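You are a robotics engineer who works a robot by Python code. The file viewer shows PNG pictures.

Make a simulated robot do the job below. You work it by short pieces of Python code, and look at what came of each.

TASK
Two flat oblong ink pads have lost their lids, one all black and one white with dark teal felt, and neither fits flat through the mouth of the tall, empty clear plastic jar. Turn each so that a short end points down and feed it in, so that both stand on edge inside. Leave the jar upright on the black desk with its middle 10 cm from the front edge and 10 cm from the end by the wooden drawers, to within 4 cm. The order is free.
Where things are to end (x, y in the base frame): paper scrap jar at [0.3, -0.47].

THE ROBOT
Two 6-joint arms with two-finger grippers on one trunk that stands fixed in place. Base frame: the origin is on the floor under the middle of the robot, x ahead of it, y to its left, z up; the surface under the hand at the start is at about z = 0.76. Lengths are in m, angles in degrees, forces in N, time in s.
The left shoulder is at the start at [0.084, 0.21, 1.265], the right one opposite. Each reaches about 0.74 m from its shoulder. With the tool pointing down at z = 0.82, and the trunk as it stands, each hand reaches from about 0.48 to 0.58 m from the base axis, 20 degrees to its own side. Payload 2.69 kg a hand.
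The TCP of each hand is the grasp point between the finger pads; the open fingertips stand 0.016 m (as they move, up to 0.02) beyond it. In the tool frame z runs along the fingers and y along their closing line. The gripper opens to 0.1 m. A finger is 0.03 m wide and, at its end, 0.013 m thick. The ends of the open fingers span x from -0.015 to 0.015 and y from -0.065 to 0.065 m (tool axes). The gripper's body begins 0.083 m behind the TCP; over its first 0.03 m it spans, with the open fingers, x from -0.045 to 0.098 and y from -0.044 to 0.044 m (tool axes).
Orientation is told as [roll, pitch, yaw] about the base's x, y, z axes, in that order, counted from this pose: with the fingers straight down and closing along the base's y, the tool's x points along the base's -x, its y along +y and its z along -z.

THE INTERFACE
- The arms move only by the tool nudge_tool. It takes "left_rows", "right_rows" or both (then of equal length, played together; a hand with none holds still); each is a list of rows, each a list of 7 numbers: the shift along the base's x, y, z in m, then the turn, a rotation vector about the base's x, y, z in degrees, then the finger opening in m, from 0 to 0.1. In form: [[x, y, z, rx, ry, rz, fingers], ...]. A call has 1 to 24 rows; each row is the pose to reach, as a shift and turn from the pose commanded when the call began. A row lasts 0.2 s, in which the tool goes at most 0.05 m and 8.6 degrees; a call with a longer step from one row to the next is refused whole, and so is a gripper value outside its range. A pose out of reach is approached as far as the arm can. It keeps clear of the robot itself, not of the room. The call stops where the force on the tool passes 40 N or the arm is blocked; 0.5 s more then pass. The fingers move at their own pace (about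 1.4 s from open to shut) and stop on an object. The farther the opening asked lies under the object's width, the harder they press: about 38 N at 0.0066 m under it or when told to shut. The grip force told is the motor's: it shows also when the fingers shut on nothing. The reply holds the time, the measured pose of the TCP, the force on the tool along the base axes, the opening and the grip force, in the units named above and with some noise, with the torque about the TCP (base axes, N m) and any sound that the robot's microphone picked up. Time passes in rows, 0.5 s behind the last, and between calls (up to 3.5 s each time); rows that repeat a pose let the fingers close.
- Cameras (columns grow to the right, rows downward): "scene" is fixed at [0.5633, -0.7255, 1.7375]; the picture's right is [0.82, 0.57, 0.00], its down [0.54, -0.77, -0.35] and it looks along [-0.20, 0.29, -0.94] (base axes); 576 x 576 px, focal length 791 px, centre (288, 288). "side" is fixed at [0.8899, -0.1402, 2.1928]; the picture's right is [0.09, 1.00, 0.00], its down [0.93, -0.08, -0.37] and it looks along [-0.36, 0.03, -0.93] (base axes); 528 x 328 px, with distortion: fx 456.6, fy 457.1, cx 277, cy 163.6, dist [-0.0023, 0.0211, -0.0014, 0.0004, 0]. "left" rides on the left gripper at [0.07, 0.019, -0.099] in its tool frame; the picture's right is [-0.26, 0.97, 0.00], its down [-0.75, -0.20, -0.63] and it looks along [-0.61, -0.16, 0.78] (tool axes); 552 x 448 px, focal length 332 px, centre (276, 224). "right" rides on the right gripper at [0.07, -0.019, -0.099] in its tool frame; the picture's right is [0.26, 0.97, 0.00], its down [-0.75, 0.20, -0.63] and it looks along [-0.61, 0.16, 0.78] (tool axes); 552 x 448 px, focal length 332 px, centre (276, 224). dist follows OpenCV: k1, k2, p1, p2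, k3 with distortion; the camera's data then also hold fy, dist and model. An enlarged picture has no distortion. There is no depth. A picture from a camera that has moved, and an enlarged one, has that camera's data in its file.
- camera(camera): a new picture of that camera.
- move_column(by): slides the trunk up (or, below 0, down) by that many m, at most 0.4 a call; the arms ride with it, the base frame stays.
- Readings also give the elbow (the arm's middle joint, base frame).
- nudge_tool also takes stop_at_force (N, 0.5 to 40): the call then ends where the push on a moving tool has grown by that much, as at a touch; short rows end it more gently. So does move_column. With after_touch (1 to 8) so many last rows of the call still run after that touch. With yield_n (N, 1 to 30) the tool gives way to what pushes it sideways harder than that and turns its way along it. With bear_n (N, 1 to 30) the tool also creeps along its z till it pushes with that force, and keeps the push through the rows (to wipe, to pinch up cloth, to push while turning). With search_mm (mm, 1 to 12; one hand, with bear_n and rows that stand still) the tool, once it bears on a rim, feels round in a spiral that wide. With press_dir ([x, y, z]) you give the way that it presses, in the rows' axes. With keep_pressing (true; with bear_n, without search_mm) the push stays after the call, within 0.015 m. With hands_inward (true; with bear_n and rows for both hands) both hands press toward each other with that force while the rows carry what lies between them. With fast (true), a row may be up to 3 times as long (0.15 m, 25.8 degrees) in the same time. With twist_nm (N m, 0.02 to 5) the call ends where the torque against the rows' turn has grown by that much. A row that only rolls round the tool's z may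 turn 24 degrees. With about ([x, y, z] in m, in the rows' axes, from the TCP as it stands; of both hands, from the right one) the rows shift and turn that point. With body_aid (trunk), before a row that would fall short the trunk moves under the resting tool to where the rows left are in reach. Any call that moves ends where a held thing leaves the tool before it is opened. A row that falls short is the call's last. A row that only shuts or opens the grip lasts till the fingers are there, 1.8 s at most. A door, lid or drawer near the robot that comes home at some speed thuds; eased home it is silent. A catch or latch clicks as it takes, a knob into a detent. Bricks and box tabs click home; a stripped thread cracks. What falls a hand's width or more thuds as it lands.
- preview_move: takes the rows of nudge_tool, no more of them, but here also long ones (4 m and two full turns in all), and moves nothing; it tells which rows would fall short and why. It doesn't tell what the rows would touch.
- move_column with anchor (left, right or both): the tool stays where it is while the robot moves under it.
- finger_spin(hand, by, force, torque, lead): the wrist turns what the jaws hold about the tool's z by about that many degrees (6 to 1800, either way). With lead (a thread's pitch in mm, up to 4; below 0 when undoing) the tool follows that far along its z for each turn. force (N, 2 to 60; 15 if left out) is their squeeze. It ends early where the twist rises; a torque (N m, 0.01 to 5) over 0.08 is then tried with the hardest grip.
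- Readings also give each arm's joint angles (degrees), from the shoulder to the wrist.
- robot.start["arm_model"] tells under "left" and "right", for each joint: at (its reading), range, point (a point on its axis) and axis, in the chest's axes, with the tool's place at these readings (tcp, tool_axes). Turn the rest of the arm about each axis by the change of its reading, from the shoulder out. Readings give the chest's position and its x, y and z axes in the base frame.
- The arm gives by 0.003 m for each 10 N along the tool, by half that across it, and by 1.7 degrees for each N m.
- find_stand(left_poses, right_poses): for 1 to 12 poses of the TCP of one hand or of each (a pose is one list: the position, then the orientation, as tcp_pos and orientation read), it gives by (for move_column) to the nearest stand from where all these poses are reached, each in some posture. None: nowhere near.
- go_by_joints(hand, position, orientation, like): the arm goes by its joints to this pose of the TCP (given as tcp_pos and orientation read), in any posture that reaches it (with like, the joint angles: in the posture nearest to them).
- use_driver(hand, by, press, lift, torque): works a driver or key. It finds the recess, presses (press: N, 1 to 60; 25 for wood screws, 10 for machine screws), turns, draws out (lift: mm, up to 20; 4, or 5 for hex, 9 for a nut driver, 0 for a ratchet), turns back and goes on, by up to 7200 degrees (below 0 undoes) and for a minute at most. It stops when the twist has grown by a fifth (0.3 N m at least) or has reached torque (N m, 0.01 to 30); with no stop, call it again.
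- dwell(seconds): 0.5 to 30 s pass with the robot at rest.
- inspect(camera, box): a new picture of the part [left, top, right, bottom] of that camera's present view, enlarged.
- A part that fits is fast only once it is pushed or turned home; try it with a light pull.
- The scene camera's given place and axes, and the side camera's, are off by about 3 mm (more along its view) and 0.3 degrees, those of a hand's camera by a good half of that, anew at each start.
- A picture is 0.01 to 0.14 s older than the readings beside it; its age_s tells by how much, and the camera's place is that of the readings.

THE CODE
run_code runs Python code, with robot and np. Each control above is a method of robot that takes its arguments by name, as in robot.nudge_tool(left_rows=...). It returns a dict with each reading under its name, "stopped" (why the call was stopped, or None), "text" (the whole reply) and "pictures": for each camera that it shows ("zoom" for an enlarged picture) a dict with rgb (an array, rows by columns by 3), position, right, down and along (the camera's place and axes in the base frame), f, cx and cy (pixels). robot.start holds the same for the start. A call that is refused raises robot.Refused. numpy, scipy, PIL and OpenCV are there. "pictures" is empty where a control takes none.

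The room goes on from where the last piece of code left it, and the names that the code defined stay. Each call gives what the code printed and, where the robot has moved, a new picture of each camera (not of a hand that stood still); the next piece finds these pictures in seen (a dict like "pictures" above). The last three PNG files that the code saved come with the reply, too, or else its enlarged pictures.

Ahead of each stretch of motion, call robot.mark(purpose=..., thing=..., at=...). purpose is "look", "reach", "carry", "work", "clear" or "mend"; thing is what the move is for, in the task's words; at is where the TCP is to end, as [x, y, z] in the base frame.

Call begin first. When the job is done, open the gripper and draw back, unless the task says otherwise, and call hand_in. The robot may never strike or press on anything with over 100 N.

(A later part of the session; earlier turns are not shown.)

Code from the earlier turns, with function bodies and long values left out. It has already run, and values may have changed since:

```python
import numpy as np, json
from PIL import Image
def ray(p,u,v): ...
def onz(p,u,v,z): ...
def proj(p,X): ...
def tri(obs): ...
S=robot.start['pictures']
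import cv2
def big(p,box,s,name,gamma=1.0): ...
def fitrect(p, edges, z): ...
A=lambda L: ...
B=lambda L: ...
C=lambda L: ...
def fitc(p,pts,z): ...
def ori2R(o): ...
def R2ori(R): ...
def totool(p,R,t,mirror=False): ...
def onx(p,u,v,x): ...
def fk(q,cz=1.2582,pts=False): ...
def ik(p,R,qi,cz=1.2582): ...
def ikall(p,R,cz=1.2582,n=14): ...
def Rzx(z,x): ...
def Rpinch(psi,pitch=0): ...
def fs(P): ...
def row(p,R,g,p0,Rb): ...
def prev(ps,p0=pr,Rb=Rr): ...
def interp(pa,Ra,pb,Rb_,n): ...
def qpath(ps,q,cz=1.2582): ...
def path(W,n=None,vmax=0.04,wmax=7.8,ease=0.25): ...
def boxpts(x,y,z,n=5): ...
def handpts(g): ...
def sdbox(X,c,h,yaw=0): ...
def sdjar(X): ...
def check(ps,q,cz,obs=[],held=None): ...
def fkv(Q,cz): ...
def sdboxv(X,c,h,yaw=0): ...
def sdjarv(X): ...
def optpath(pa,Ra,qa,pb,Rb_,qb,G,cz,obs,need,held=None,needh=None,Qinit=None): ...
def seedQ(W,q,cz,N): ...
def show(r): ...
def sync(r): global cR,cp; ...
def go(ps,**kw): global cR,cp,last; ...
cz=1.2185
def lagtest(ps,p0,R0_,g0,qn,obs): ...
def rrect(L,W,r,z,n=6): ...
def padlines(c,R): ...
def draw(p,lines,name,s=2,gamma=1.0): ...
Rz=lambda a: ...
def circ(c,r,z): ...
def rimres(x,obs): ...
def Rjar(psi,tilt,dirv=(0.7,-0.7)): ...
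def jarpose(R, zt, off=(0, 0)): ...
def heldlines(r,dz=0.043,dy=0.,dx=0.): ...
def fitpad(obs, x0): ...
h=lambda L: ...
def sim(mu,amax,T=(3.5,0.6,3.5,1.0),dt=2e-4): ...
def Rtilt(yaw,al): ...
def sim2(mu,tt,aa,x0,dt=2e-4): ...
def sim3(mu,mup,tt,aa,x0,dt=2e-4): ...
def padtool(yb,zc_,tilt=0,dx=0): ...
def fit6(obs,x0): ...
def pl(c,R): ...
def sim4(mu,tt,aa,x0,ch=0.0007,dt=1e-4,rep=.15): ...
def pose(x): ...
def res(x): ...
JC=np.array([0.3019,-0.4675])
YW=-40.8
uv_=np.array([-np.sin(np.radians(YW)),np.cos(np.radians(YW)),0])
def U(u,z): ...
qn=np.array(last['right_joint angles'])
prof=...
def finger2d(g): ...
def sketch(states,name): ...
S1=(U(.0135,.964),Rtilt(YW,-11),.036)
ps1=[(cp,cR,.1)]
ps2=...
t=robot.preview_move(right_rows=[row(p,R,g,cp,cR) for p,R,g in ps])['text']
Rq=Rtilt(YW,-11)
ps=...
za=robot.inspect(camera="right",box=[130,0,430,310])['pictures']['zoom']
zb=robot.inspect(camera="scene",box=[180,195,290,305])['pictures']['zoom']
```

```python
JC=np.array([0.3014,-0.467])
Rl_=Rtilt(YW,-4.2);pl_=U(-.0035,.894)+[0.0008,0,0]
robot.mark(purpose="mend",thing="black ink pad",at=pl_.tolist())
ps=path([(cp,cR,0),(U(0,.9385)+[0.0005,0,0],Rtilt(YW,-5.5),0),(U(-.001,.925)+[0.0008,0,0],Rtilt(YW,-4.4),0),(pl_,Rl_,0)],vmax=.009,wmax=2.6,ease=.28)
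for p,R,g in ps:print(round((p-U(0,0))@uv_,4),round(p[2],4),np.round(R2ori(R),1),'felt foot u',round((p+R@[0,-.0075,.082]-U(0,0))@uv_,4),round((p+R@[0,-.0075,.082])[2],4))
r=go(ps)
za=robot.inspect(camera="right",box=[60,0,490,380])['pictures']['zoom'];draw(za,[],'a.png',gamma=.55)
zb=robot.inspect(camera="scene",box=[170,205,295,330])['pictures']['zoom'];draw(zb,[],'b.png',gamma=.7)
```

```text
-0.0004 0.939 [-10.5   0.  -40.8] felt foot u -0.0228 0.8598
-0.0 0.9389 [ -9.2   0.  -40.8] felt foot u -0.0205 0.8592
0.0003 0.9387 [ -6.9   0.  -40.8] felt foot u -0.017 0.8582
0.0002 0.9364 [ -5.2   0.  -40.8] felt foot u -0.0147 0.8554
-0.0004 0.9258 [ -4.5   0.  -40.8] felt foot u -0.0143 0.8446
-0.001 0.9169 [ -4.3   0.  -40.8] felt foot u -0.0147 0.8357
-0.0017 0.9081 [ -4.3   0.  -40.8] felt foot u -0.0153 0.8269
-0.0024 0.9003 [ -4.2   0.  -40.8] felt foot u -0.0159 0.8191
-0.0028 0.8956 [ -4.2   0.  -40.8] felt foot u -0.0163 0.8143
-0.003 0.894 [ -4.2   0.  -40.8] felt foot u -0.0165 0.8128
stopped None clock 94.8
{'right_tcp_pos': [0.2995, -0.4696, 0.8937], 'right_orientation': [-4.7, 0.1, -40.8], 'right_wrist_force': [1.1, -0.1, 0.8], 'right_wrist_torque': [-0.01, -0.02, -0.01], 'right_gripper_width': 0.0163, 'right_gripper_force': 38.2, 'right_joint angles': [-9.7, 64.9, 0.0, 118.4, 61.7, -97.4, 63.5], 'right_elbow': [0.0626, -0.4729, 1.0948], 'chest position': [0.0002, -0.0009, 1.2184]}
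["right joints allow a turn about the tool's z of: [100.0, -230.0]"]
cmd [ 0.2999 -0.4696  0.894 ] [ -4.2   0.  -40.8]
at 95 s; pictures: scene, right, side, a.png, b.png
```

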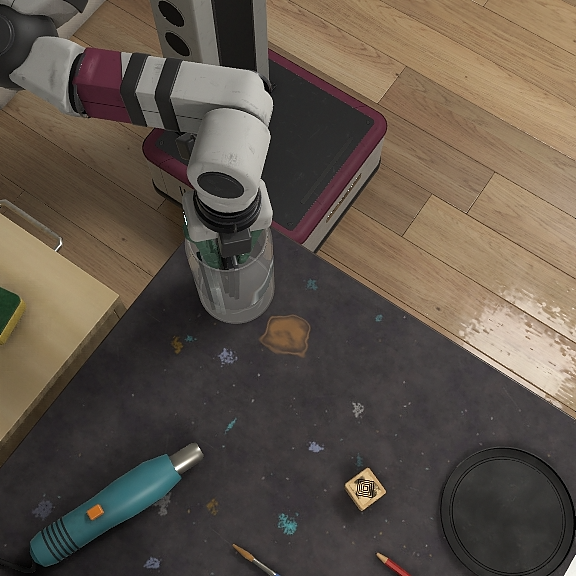

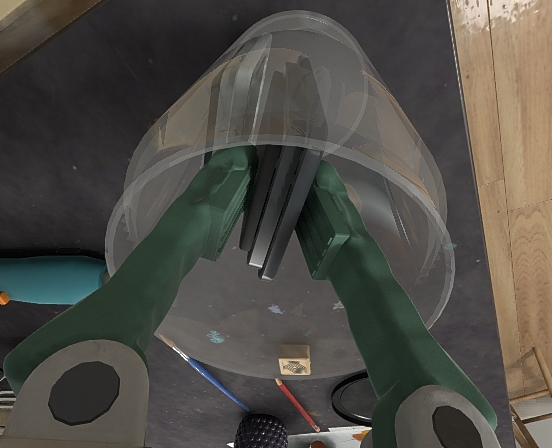

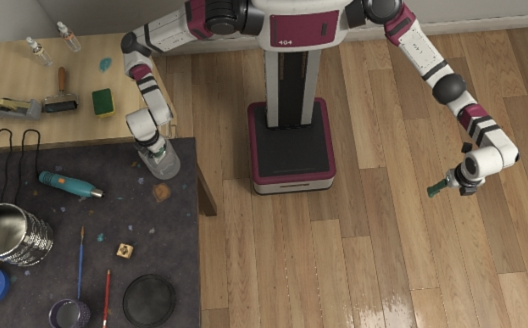

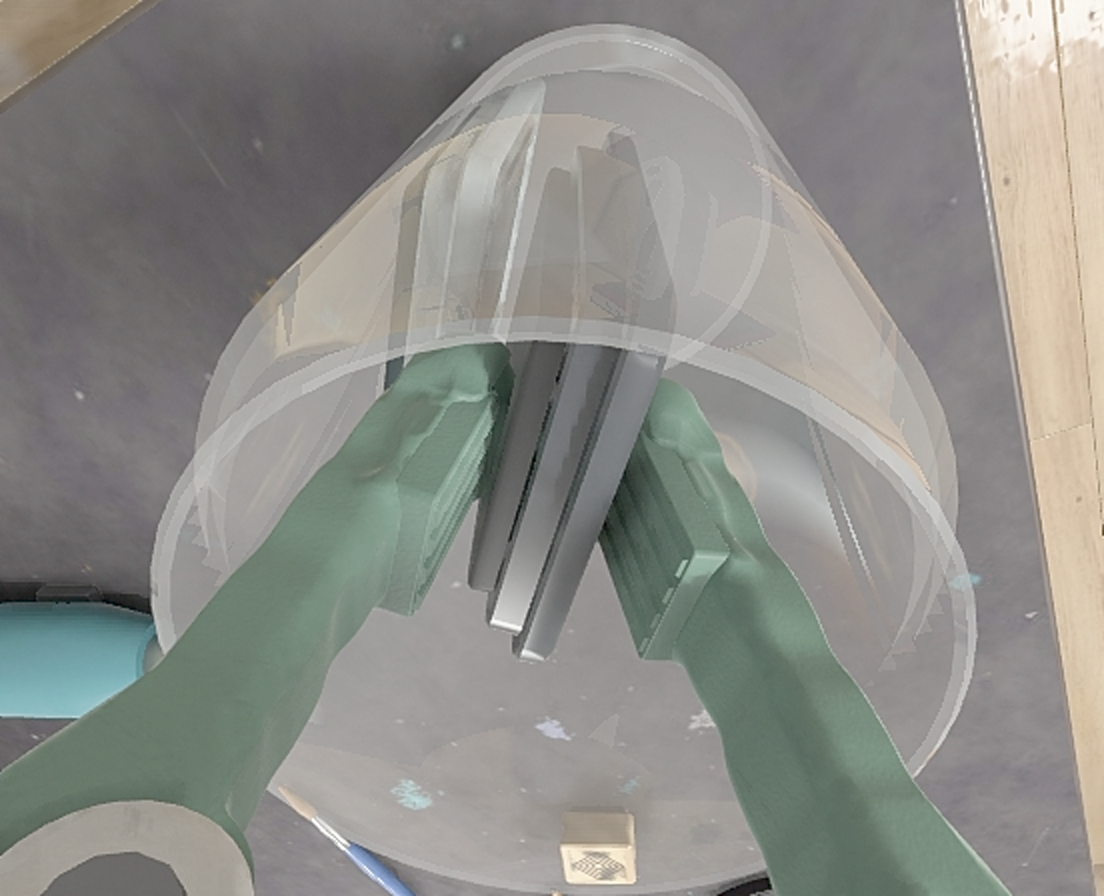

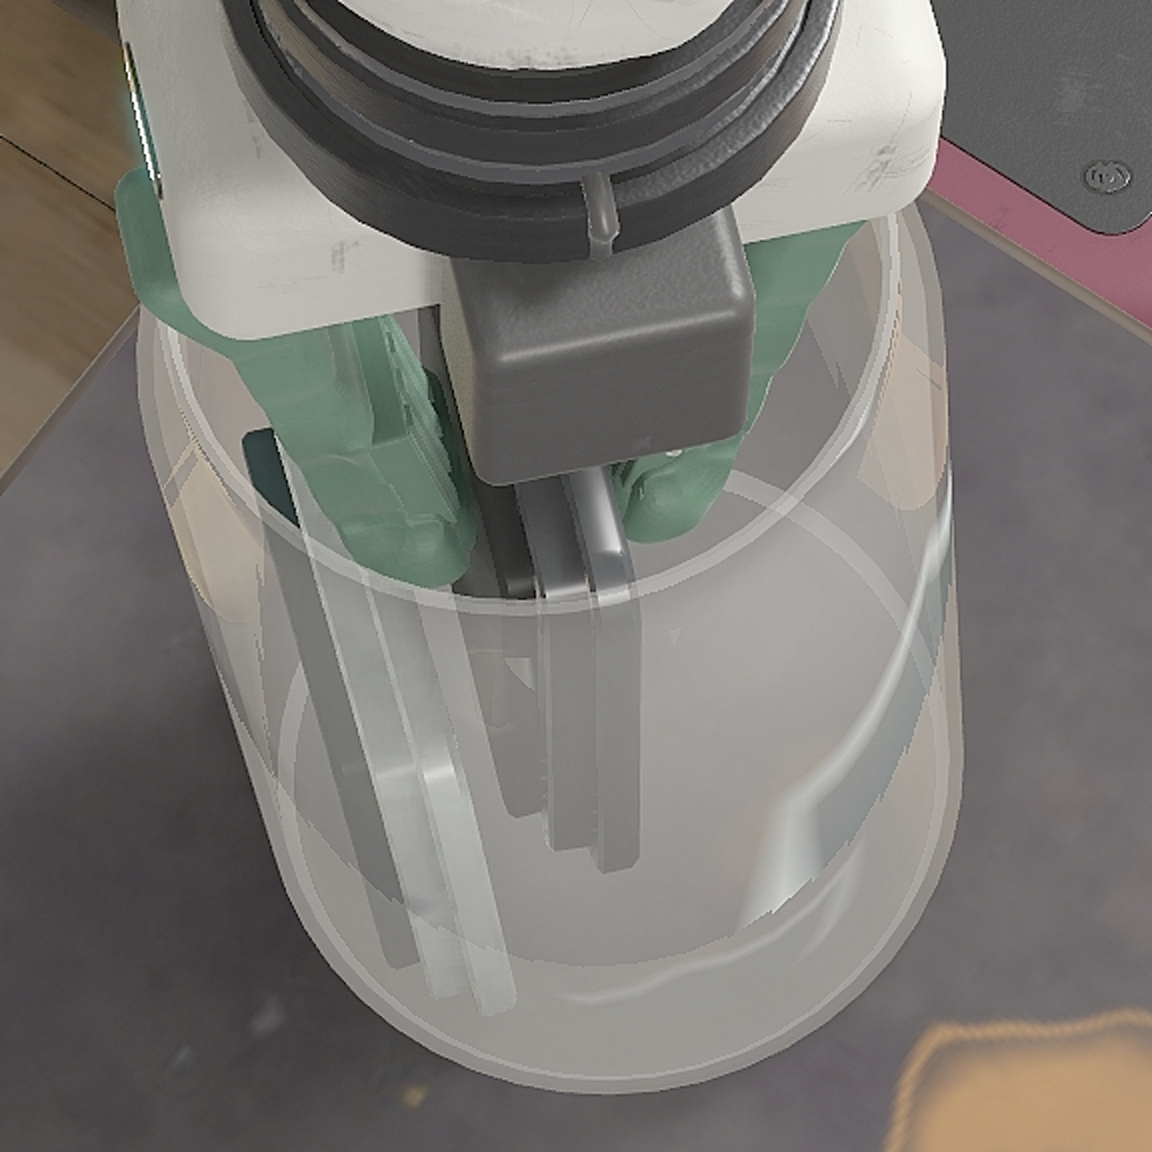

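```python
qn=np.array(last['right_joint angles'])
pe=np.array([0.40,-0.44,0.995]);Re=Rtilt(YW,0)
ps=[(cp,cR,.023)]+path([(cp,cR,.023),(U(0,.94),Rl_,.023),(U(.005,.963),Rl_,.026),([0.335,-0.456,0.982],Rtilt(YW,-2.5),.055),(pe,Re,.1)],vmax=.016,ease=.25)
q=check(ps,qn,cz,[])
t=robot.preview_move(right_rows=[row(p,R,g,cp,cR) for p,R,g in ps])['text'];print(t)
if t.startswith('every'):
    robot.mark(purpose="clear",thing="black ink pad",at=pe.tolist())
    r=go(ps)
    zb=robot.inspect(camera="scene",box=[170,195,300,330])['pictures']['zoom'];draw(zb,[],'b.png',gamma=.7)
    zc=robot.inspect(camera="side",box=[112,128,200,183])['pictures']['zoom'];draw(zc,[],'c.png',gamma=.7)
```

```text
[ 0.3   -0.47   0.894] 0.023 [-10  65 118  62 -97  63   0] mm [112   2]
[ 0.3   -0.47   0.896] 0.023 [-10  66 119  63 -96  64   0] mm [114   3]
[ 0.3   -0.47   0.902] 0.023 [-10  68 119  64 -96  65   0] mm [120   4]
[ 0.3   -0.469  0.913] 0.023 [-11  71 121  67 -94  66   0] mm [131   5]
[ 0.301 -0.468  0.927] 0.023 [-11  76 122  71 -92  68   0] mm [145   7]
[ 0.302 -0.467  0.942] 0.023 [-12  81 123  75 -89  70   0] mm [160  10]
[ 0.304 -0.464  0.958] 0.025 [-13  87 124  80 -86  72   0] mm [176   9]
[ 0.31  -0.461  0.969] 0.031 [-11  89 124  82 -85  72   0] mm [187  12]
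[ 0.324 -0.458  0.978] 0.045 [ -5  85 123  82 -92  72   0] mm [196  21]
[ 0.339 -0.455  0.983] 0.058 [  1  80 121  81 -98  71   0] mm [201  30]
[ 0.353 -0.452  0.988] 0.069 [   6   75  118   79 -104   71    0] mm [206  33]
[ 0.367 -0.448  0.991] 0.08 [  11   71  116   77 -108   70    0] mm [210  37]
[ 0.381 -0.445  0.994] 0.089 [  15   67  114   74 -112   69    0] mm [213  39]
[ 0.392 -0.442  0.995] 0.095 [  17   64  112   72 -115   68    0] mm [214  40]
[ 0.398 -0.441  0.995] 0.099 [  18   63  111   71 -115   67    2] mm [215  40]
[ 0.4   -0.44   0.995] 0.1 [  19   63  110   71 -115   67    3] mm [215  40]
right hand would fall short: row 16 (row 16: joint 5 at its end (1 is at the shoulder); short by 0.005 m and 1.0 degrees; another posture of the arm reaches the last pose; with body_aid the robot looks for a place from which the rows are in reach)
at 95 s; pictures: scene, side
```

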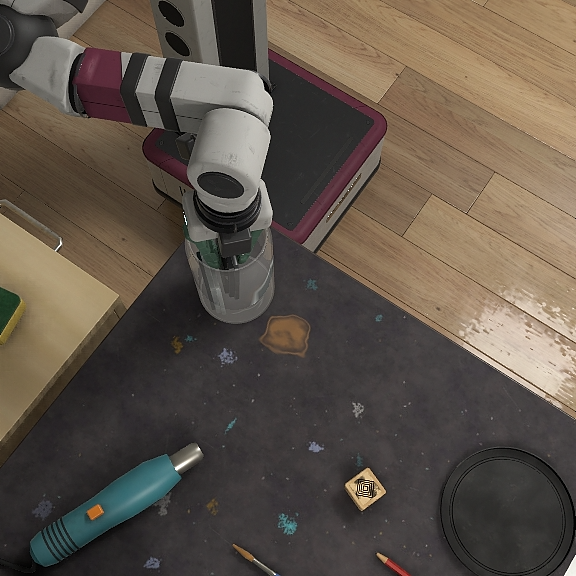

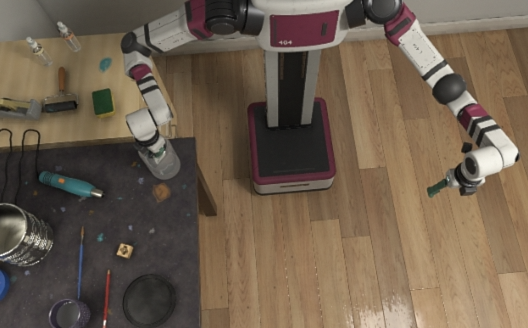

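```python
pe=np.array([0.44,-0.41,1.015]);Re=Rtilt(YW,14)
ps=[(cp,cR,.023)]+path([(cp,cR,.023),(U(0,.94),Rl_,.023),(U(.005,.963),Rl_,.026),([0.34,-0.452,0.984],Rtilt(YW,-1),.055),(pe,Re,.1)],vmax=.018,ease=.25)
q=check(ps,qn,cz,[])
t=robot.preview_move(right_rows=[row(p,R,g,cp,cR) for p,R,g in ps])['text'];print(t)
if t.startswith('every'):
    robot.mark(purpose="clear",thing="black ink pad",at=pe.tolist())
    r=go(ps)
    zb=robot.inspect(camera="scene",box=[170,195,300,330])['pictures']['zoom'];draw(zb,[],'b.png',gamma=.7)
    zc=robot.inspect(camera="side",box=[112,128,200,183])['pictures']['zoom'];draw(zc,[],'c.png',gamma=.7)
```

```text
[ 0.3   -0.47   0.894] 0.023 [-10  65 118  62 -97  63   0] mm [112   2]
[ 0.3   -0.47   0.896] 0.023 [-10  66 119  63 -96  64   0] mm [114   3]
[ 0.3   -0.47   0.902] 0.023 [-10  68 119  64 -96  65   0] mm [120   4]
[ 0.3   -0.469  0.913] 0.023 [-11  71 121  67 -94  66   0] mm [131   5]
[ 0.301 -0.468  0.927] 0.023 [-11  76 122  71 -92  68   0] mm [145   7]
[ 0.302 -0.466  0.945] 0.023 [-12  82 123  76 -88  71   0] mm [163   9]
[ 0.304 -0.463  0.962] 0.026 [-13  88 125  81 -85  72   0] mm [180   9]
[ 0.314 -0.459  0.973] 0.035 [-10  88 124  83 -86  72   0] mm [191  16]
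[ 0.332 -0.455  0.981] 0.049 [ -3  83 122  82 -93  72   0] mm [200  27]
[ 0.348 -0.449  0.987] 0.06 [  2  80 120  82 -97  71   0] mm [207  32]
[ 0.363 -0.444  0.994] 0.069 [  6  77 118  82 -98  71   0] mm [211  36]
[ 0.378 -0.437  0.999] 0.077 [  10   75  116   82 -100   70    0] mm [215  40]
[ 0.394 -0.431  1.005] 0.084 [  13   72  114   82 -102   70    0] mm [217  42]
[ 0.41  -0.424  1.009] 0.091 [  16   69  112   81 -103   69    0] mm [219  47]
[ 0.423 -0.418  1.012] 0.096 [  19   67  110   80 -104   69    0] mm [220  53]
[ 0.432 -0.414  1.014] 0.098 [  21   65  109   79 -104   68    0] mm [220  59]
[ 0.438 -0.411  1.015] 0.1 [  22   64  108   79 -105   68    0] mm [220  63]
[ 0.44  -0.41   1.015] 0.1 [  22   64  107   79 -105   68    0] mm [220  64]
every row is in reach
stopped None clock 99.1
{'right_tcp_pos': [0.4394, -0.4091, 1.0138], 'right_orientation': [13.4, 0.0, -40.6], 'right_wrist_force': [-0.5, 0.0, 1.3], 'right_wrist_torque': [-0.02, -0.01, 0.0], 'right_gripper_width': 0.0977, 'right_gripper_force': 0.0, 'right_joint angles': [22.7, 63.2, 0.0, 107.6, 77.9, -105.9, 67.8], 'right_elbow': [0.1788, -0.4612, 1.1129], 'chest position': [0.0003, -0.0009, 1.2184]}
["right joints allow a turn about the tool's z of: [100.0, -240.0]"]
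cmd [ 0.44  -0.41   1.015] [ 14.    0.  -40.8]
at 99 s; pictures: scene, right, side, b.png, c.png
```

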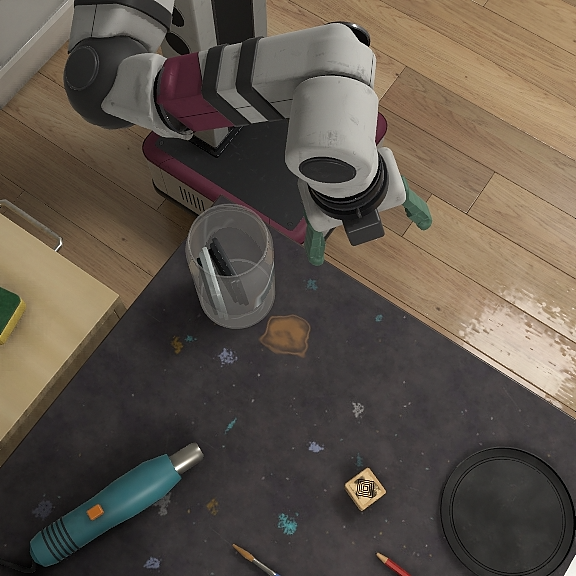

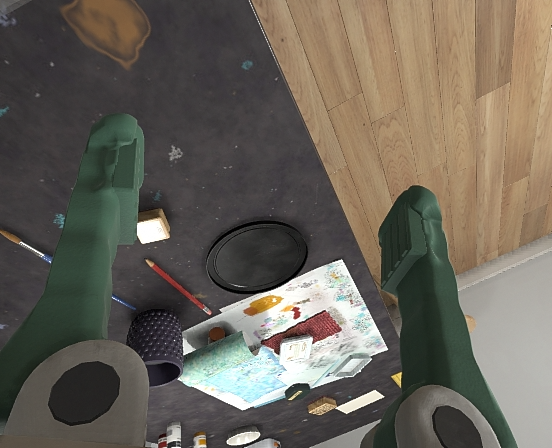

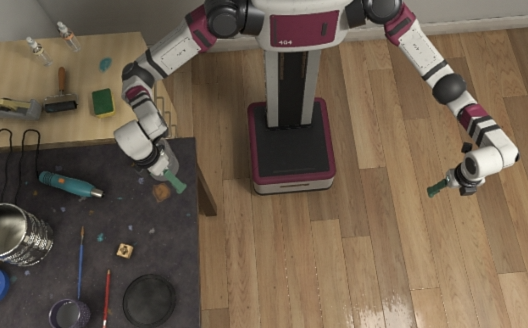

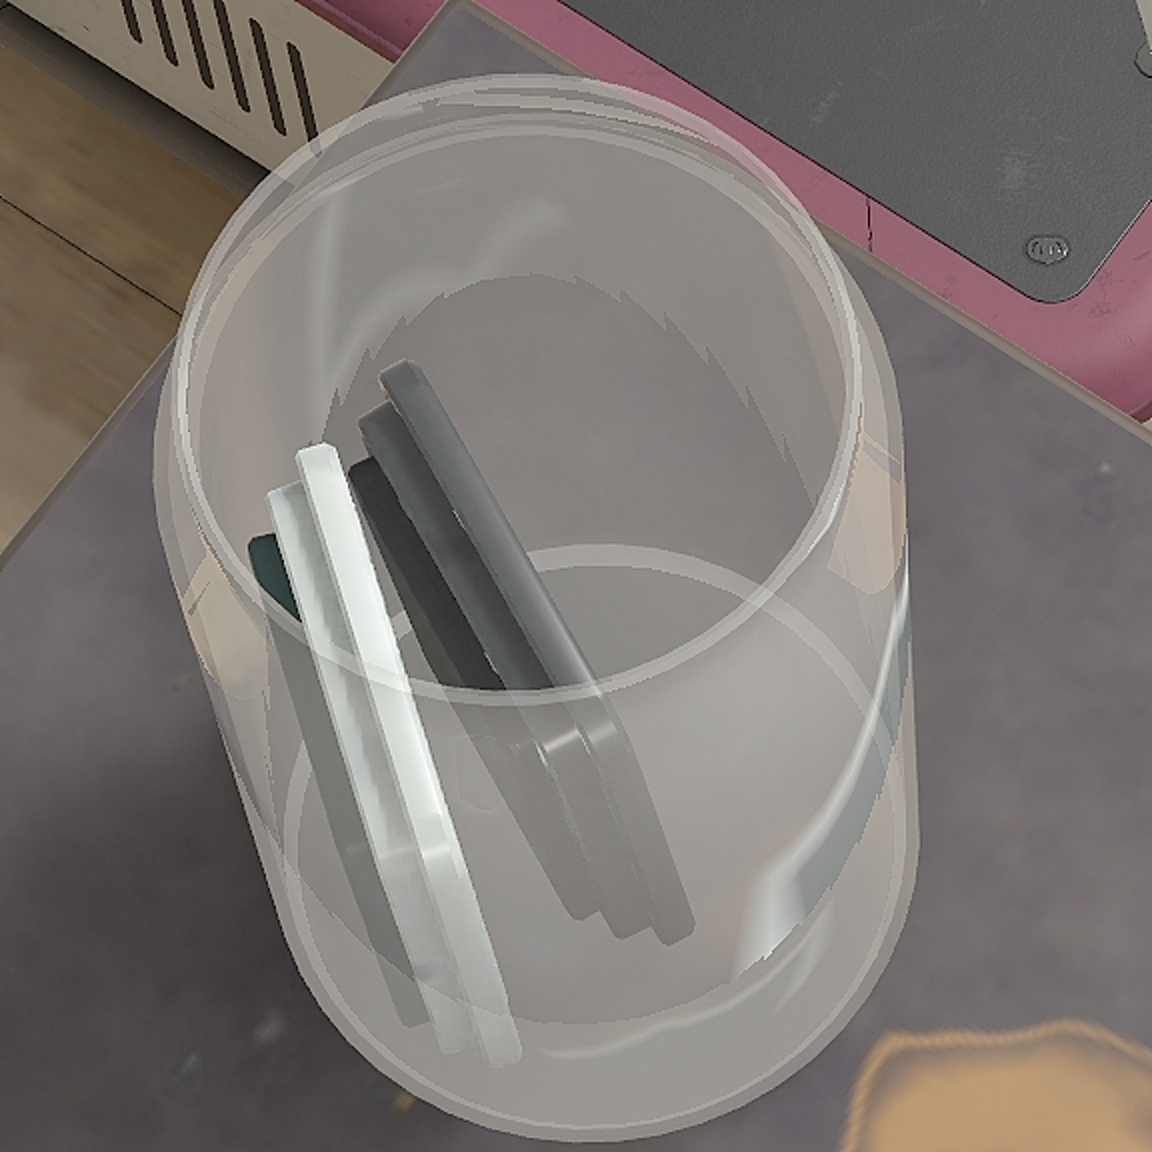

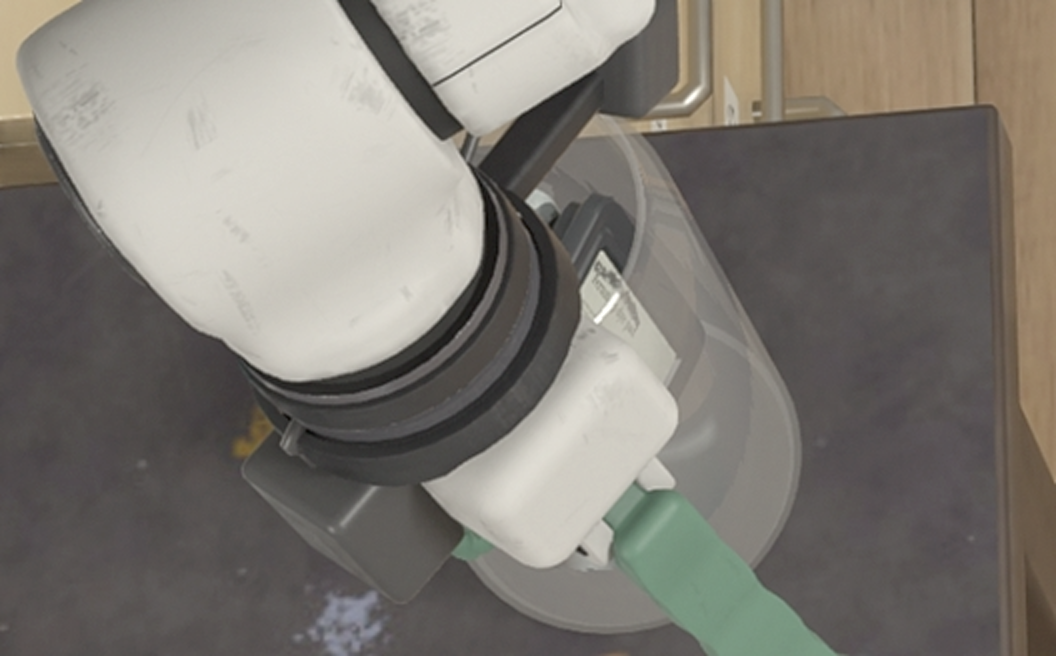

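```python
rim=fitc(zb,h([(171,385),(520,74),(862,380),(515,706),(270,175),(770,165),(265,610),(765,605)]),0.932);print('rim',rim)
bt=fitc(zb,h([(590,543),(281,840),(904,850),(590,1130)]),0.763);print('bottom',bt)
print('corner',onz(zb,458/2,-2/2,.76),'front edge',onz(zb,1150/2,425/2,.76),'end edge',onz(zb,0,555/2,.76))
for nm,top,foot in [('black',(630,750),(693,925)),('white',(455,870),(520,1050))]:
    a=onz(zb,top[0]/2,top[1]/2,.856);b=onz(zb,foot[0]/2,foot[1]/2,.769);print(nm,a,b,'lean',np.degrees(np.arctan2(abs((a-b)@uv_),.087)).round(1))
z2=robot.inspect(camera="scene",box=[170,195,300,330])['pictures']['zoom']
print('change',np.abs(cv2.GaussianBlur(z2['rgb'],(5,5),0).astype(int)-cv2.GaussianBlur(zb['rgb'],(5,5),0)).max())
now=robot.camera(camera="scene")['pictures']['scene']
Image.fromarray(np.hstack([S['scene']['rgb'],now['rgb']])).save('a.png')
```

```text
rim (array([ 0.304 , -0.4696,  0.045 ]), np.float64(0.00021640469261457324))
bottom (array([ 0.3037, -0.4699,  0.048 ]), np.float64(7.658599585778914e-05))
corner [ 0.2002 -0.3656  0.76  ] front edge [ 0.3347 -0.3637  0.76  ] end edge [ 0.1995 -0.4849  0.76  ]
black [ 0.3255 -0.4815  0.856 ] [ 0.3267 -0.475   0.769 ] lean 3.7
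white [ 0.3161 -0.5098  0.856 ] [ 0.317  -0.5061  0.769 ] lean 2.2
change 2
at 99 s; pictures: a.png
```

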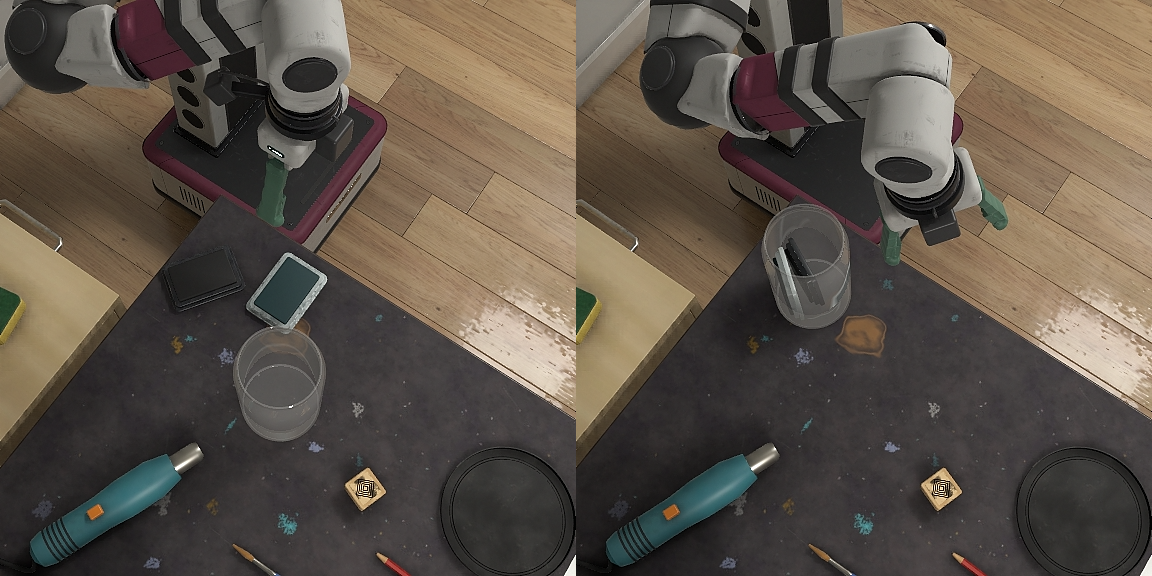

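Request:
hand_in()

```text
Handed in.
```

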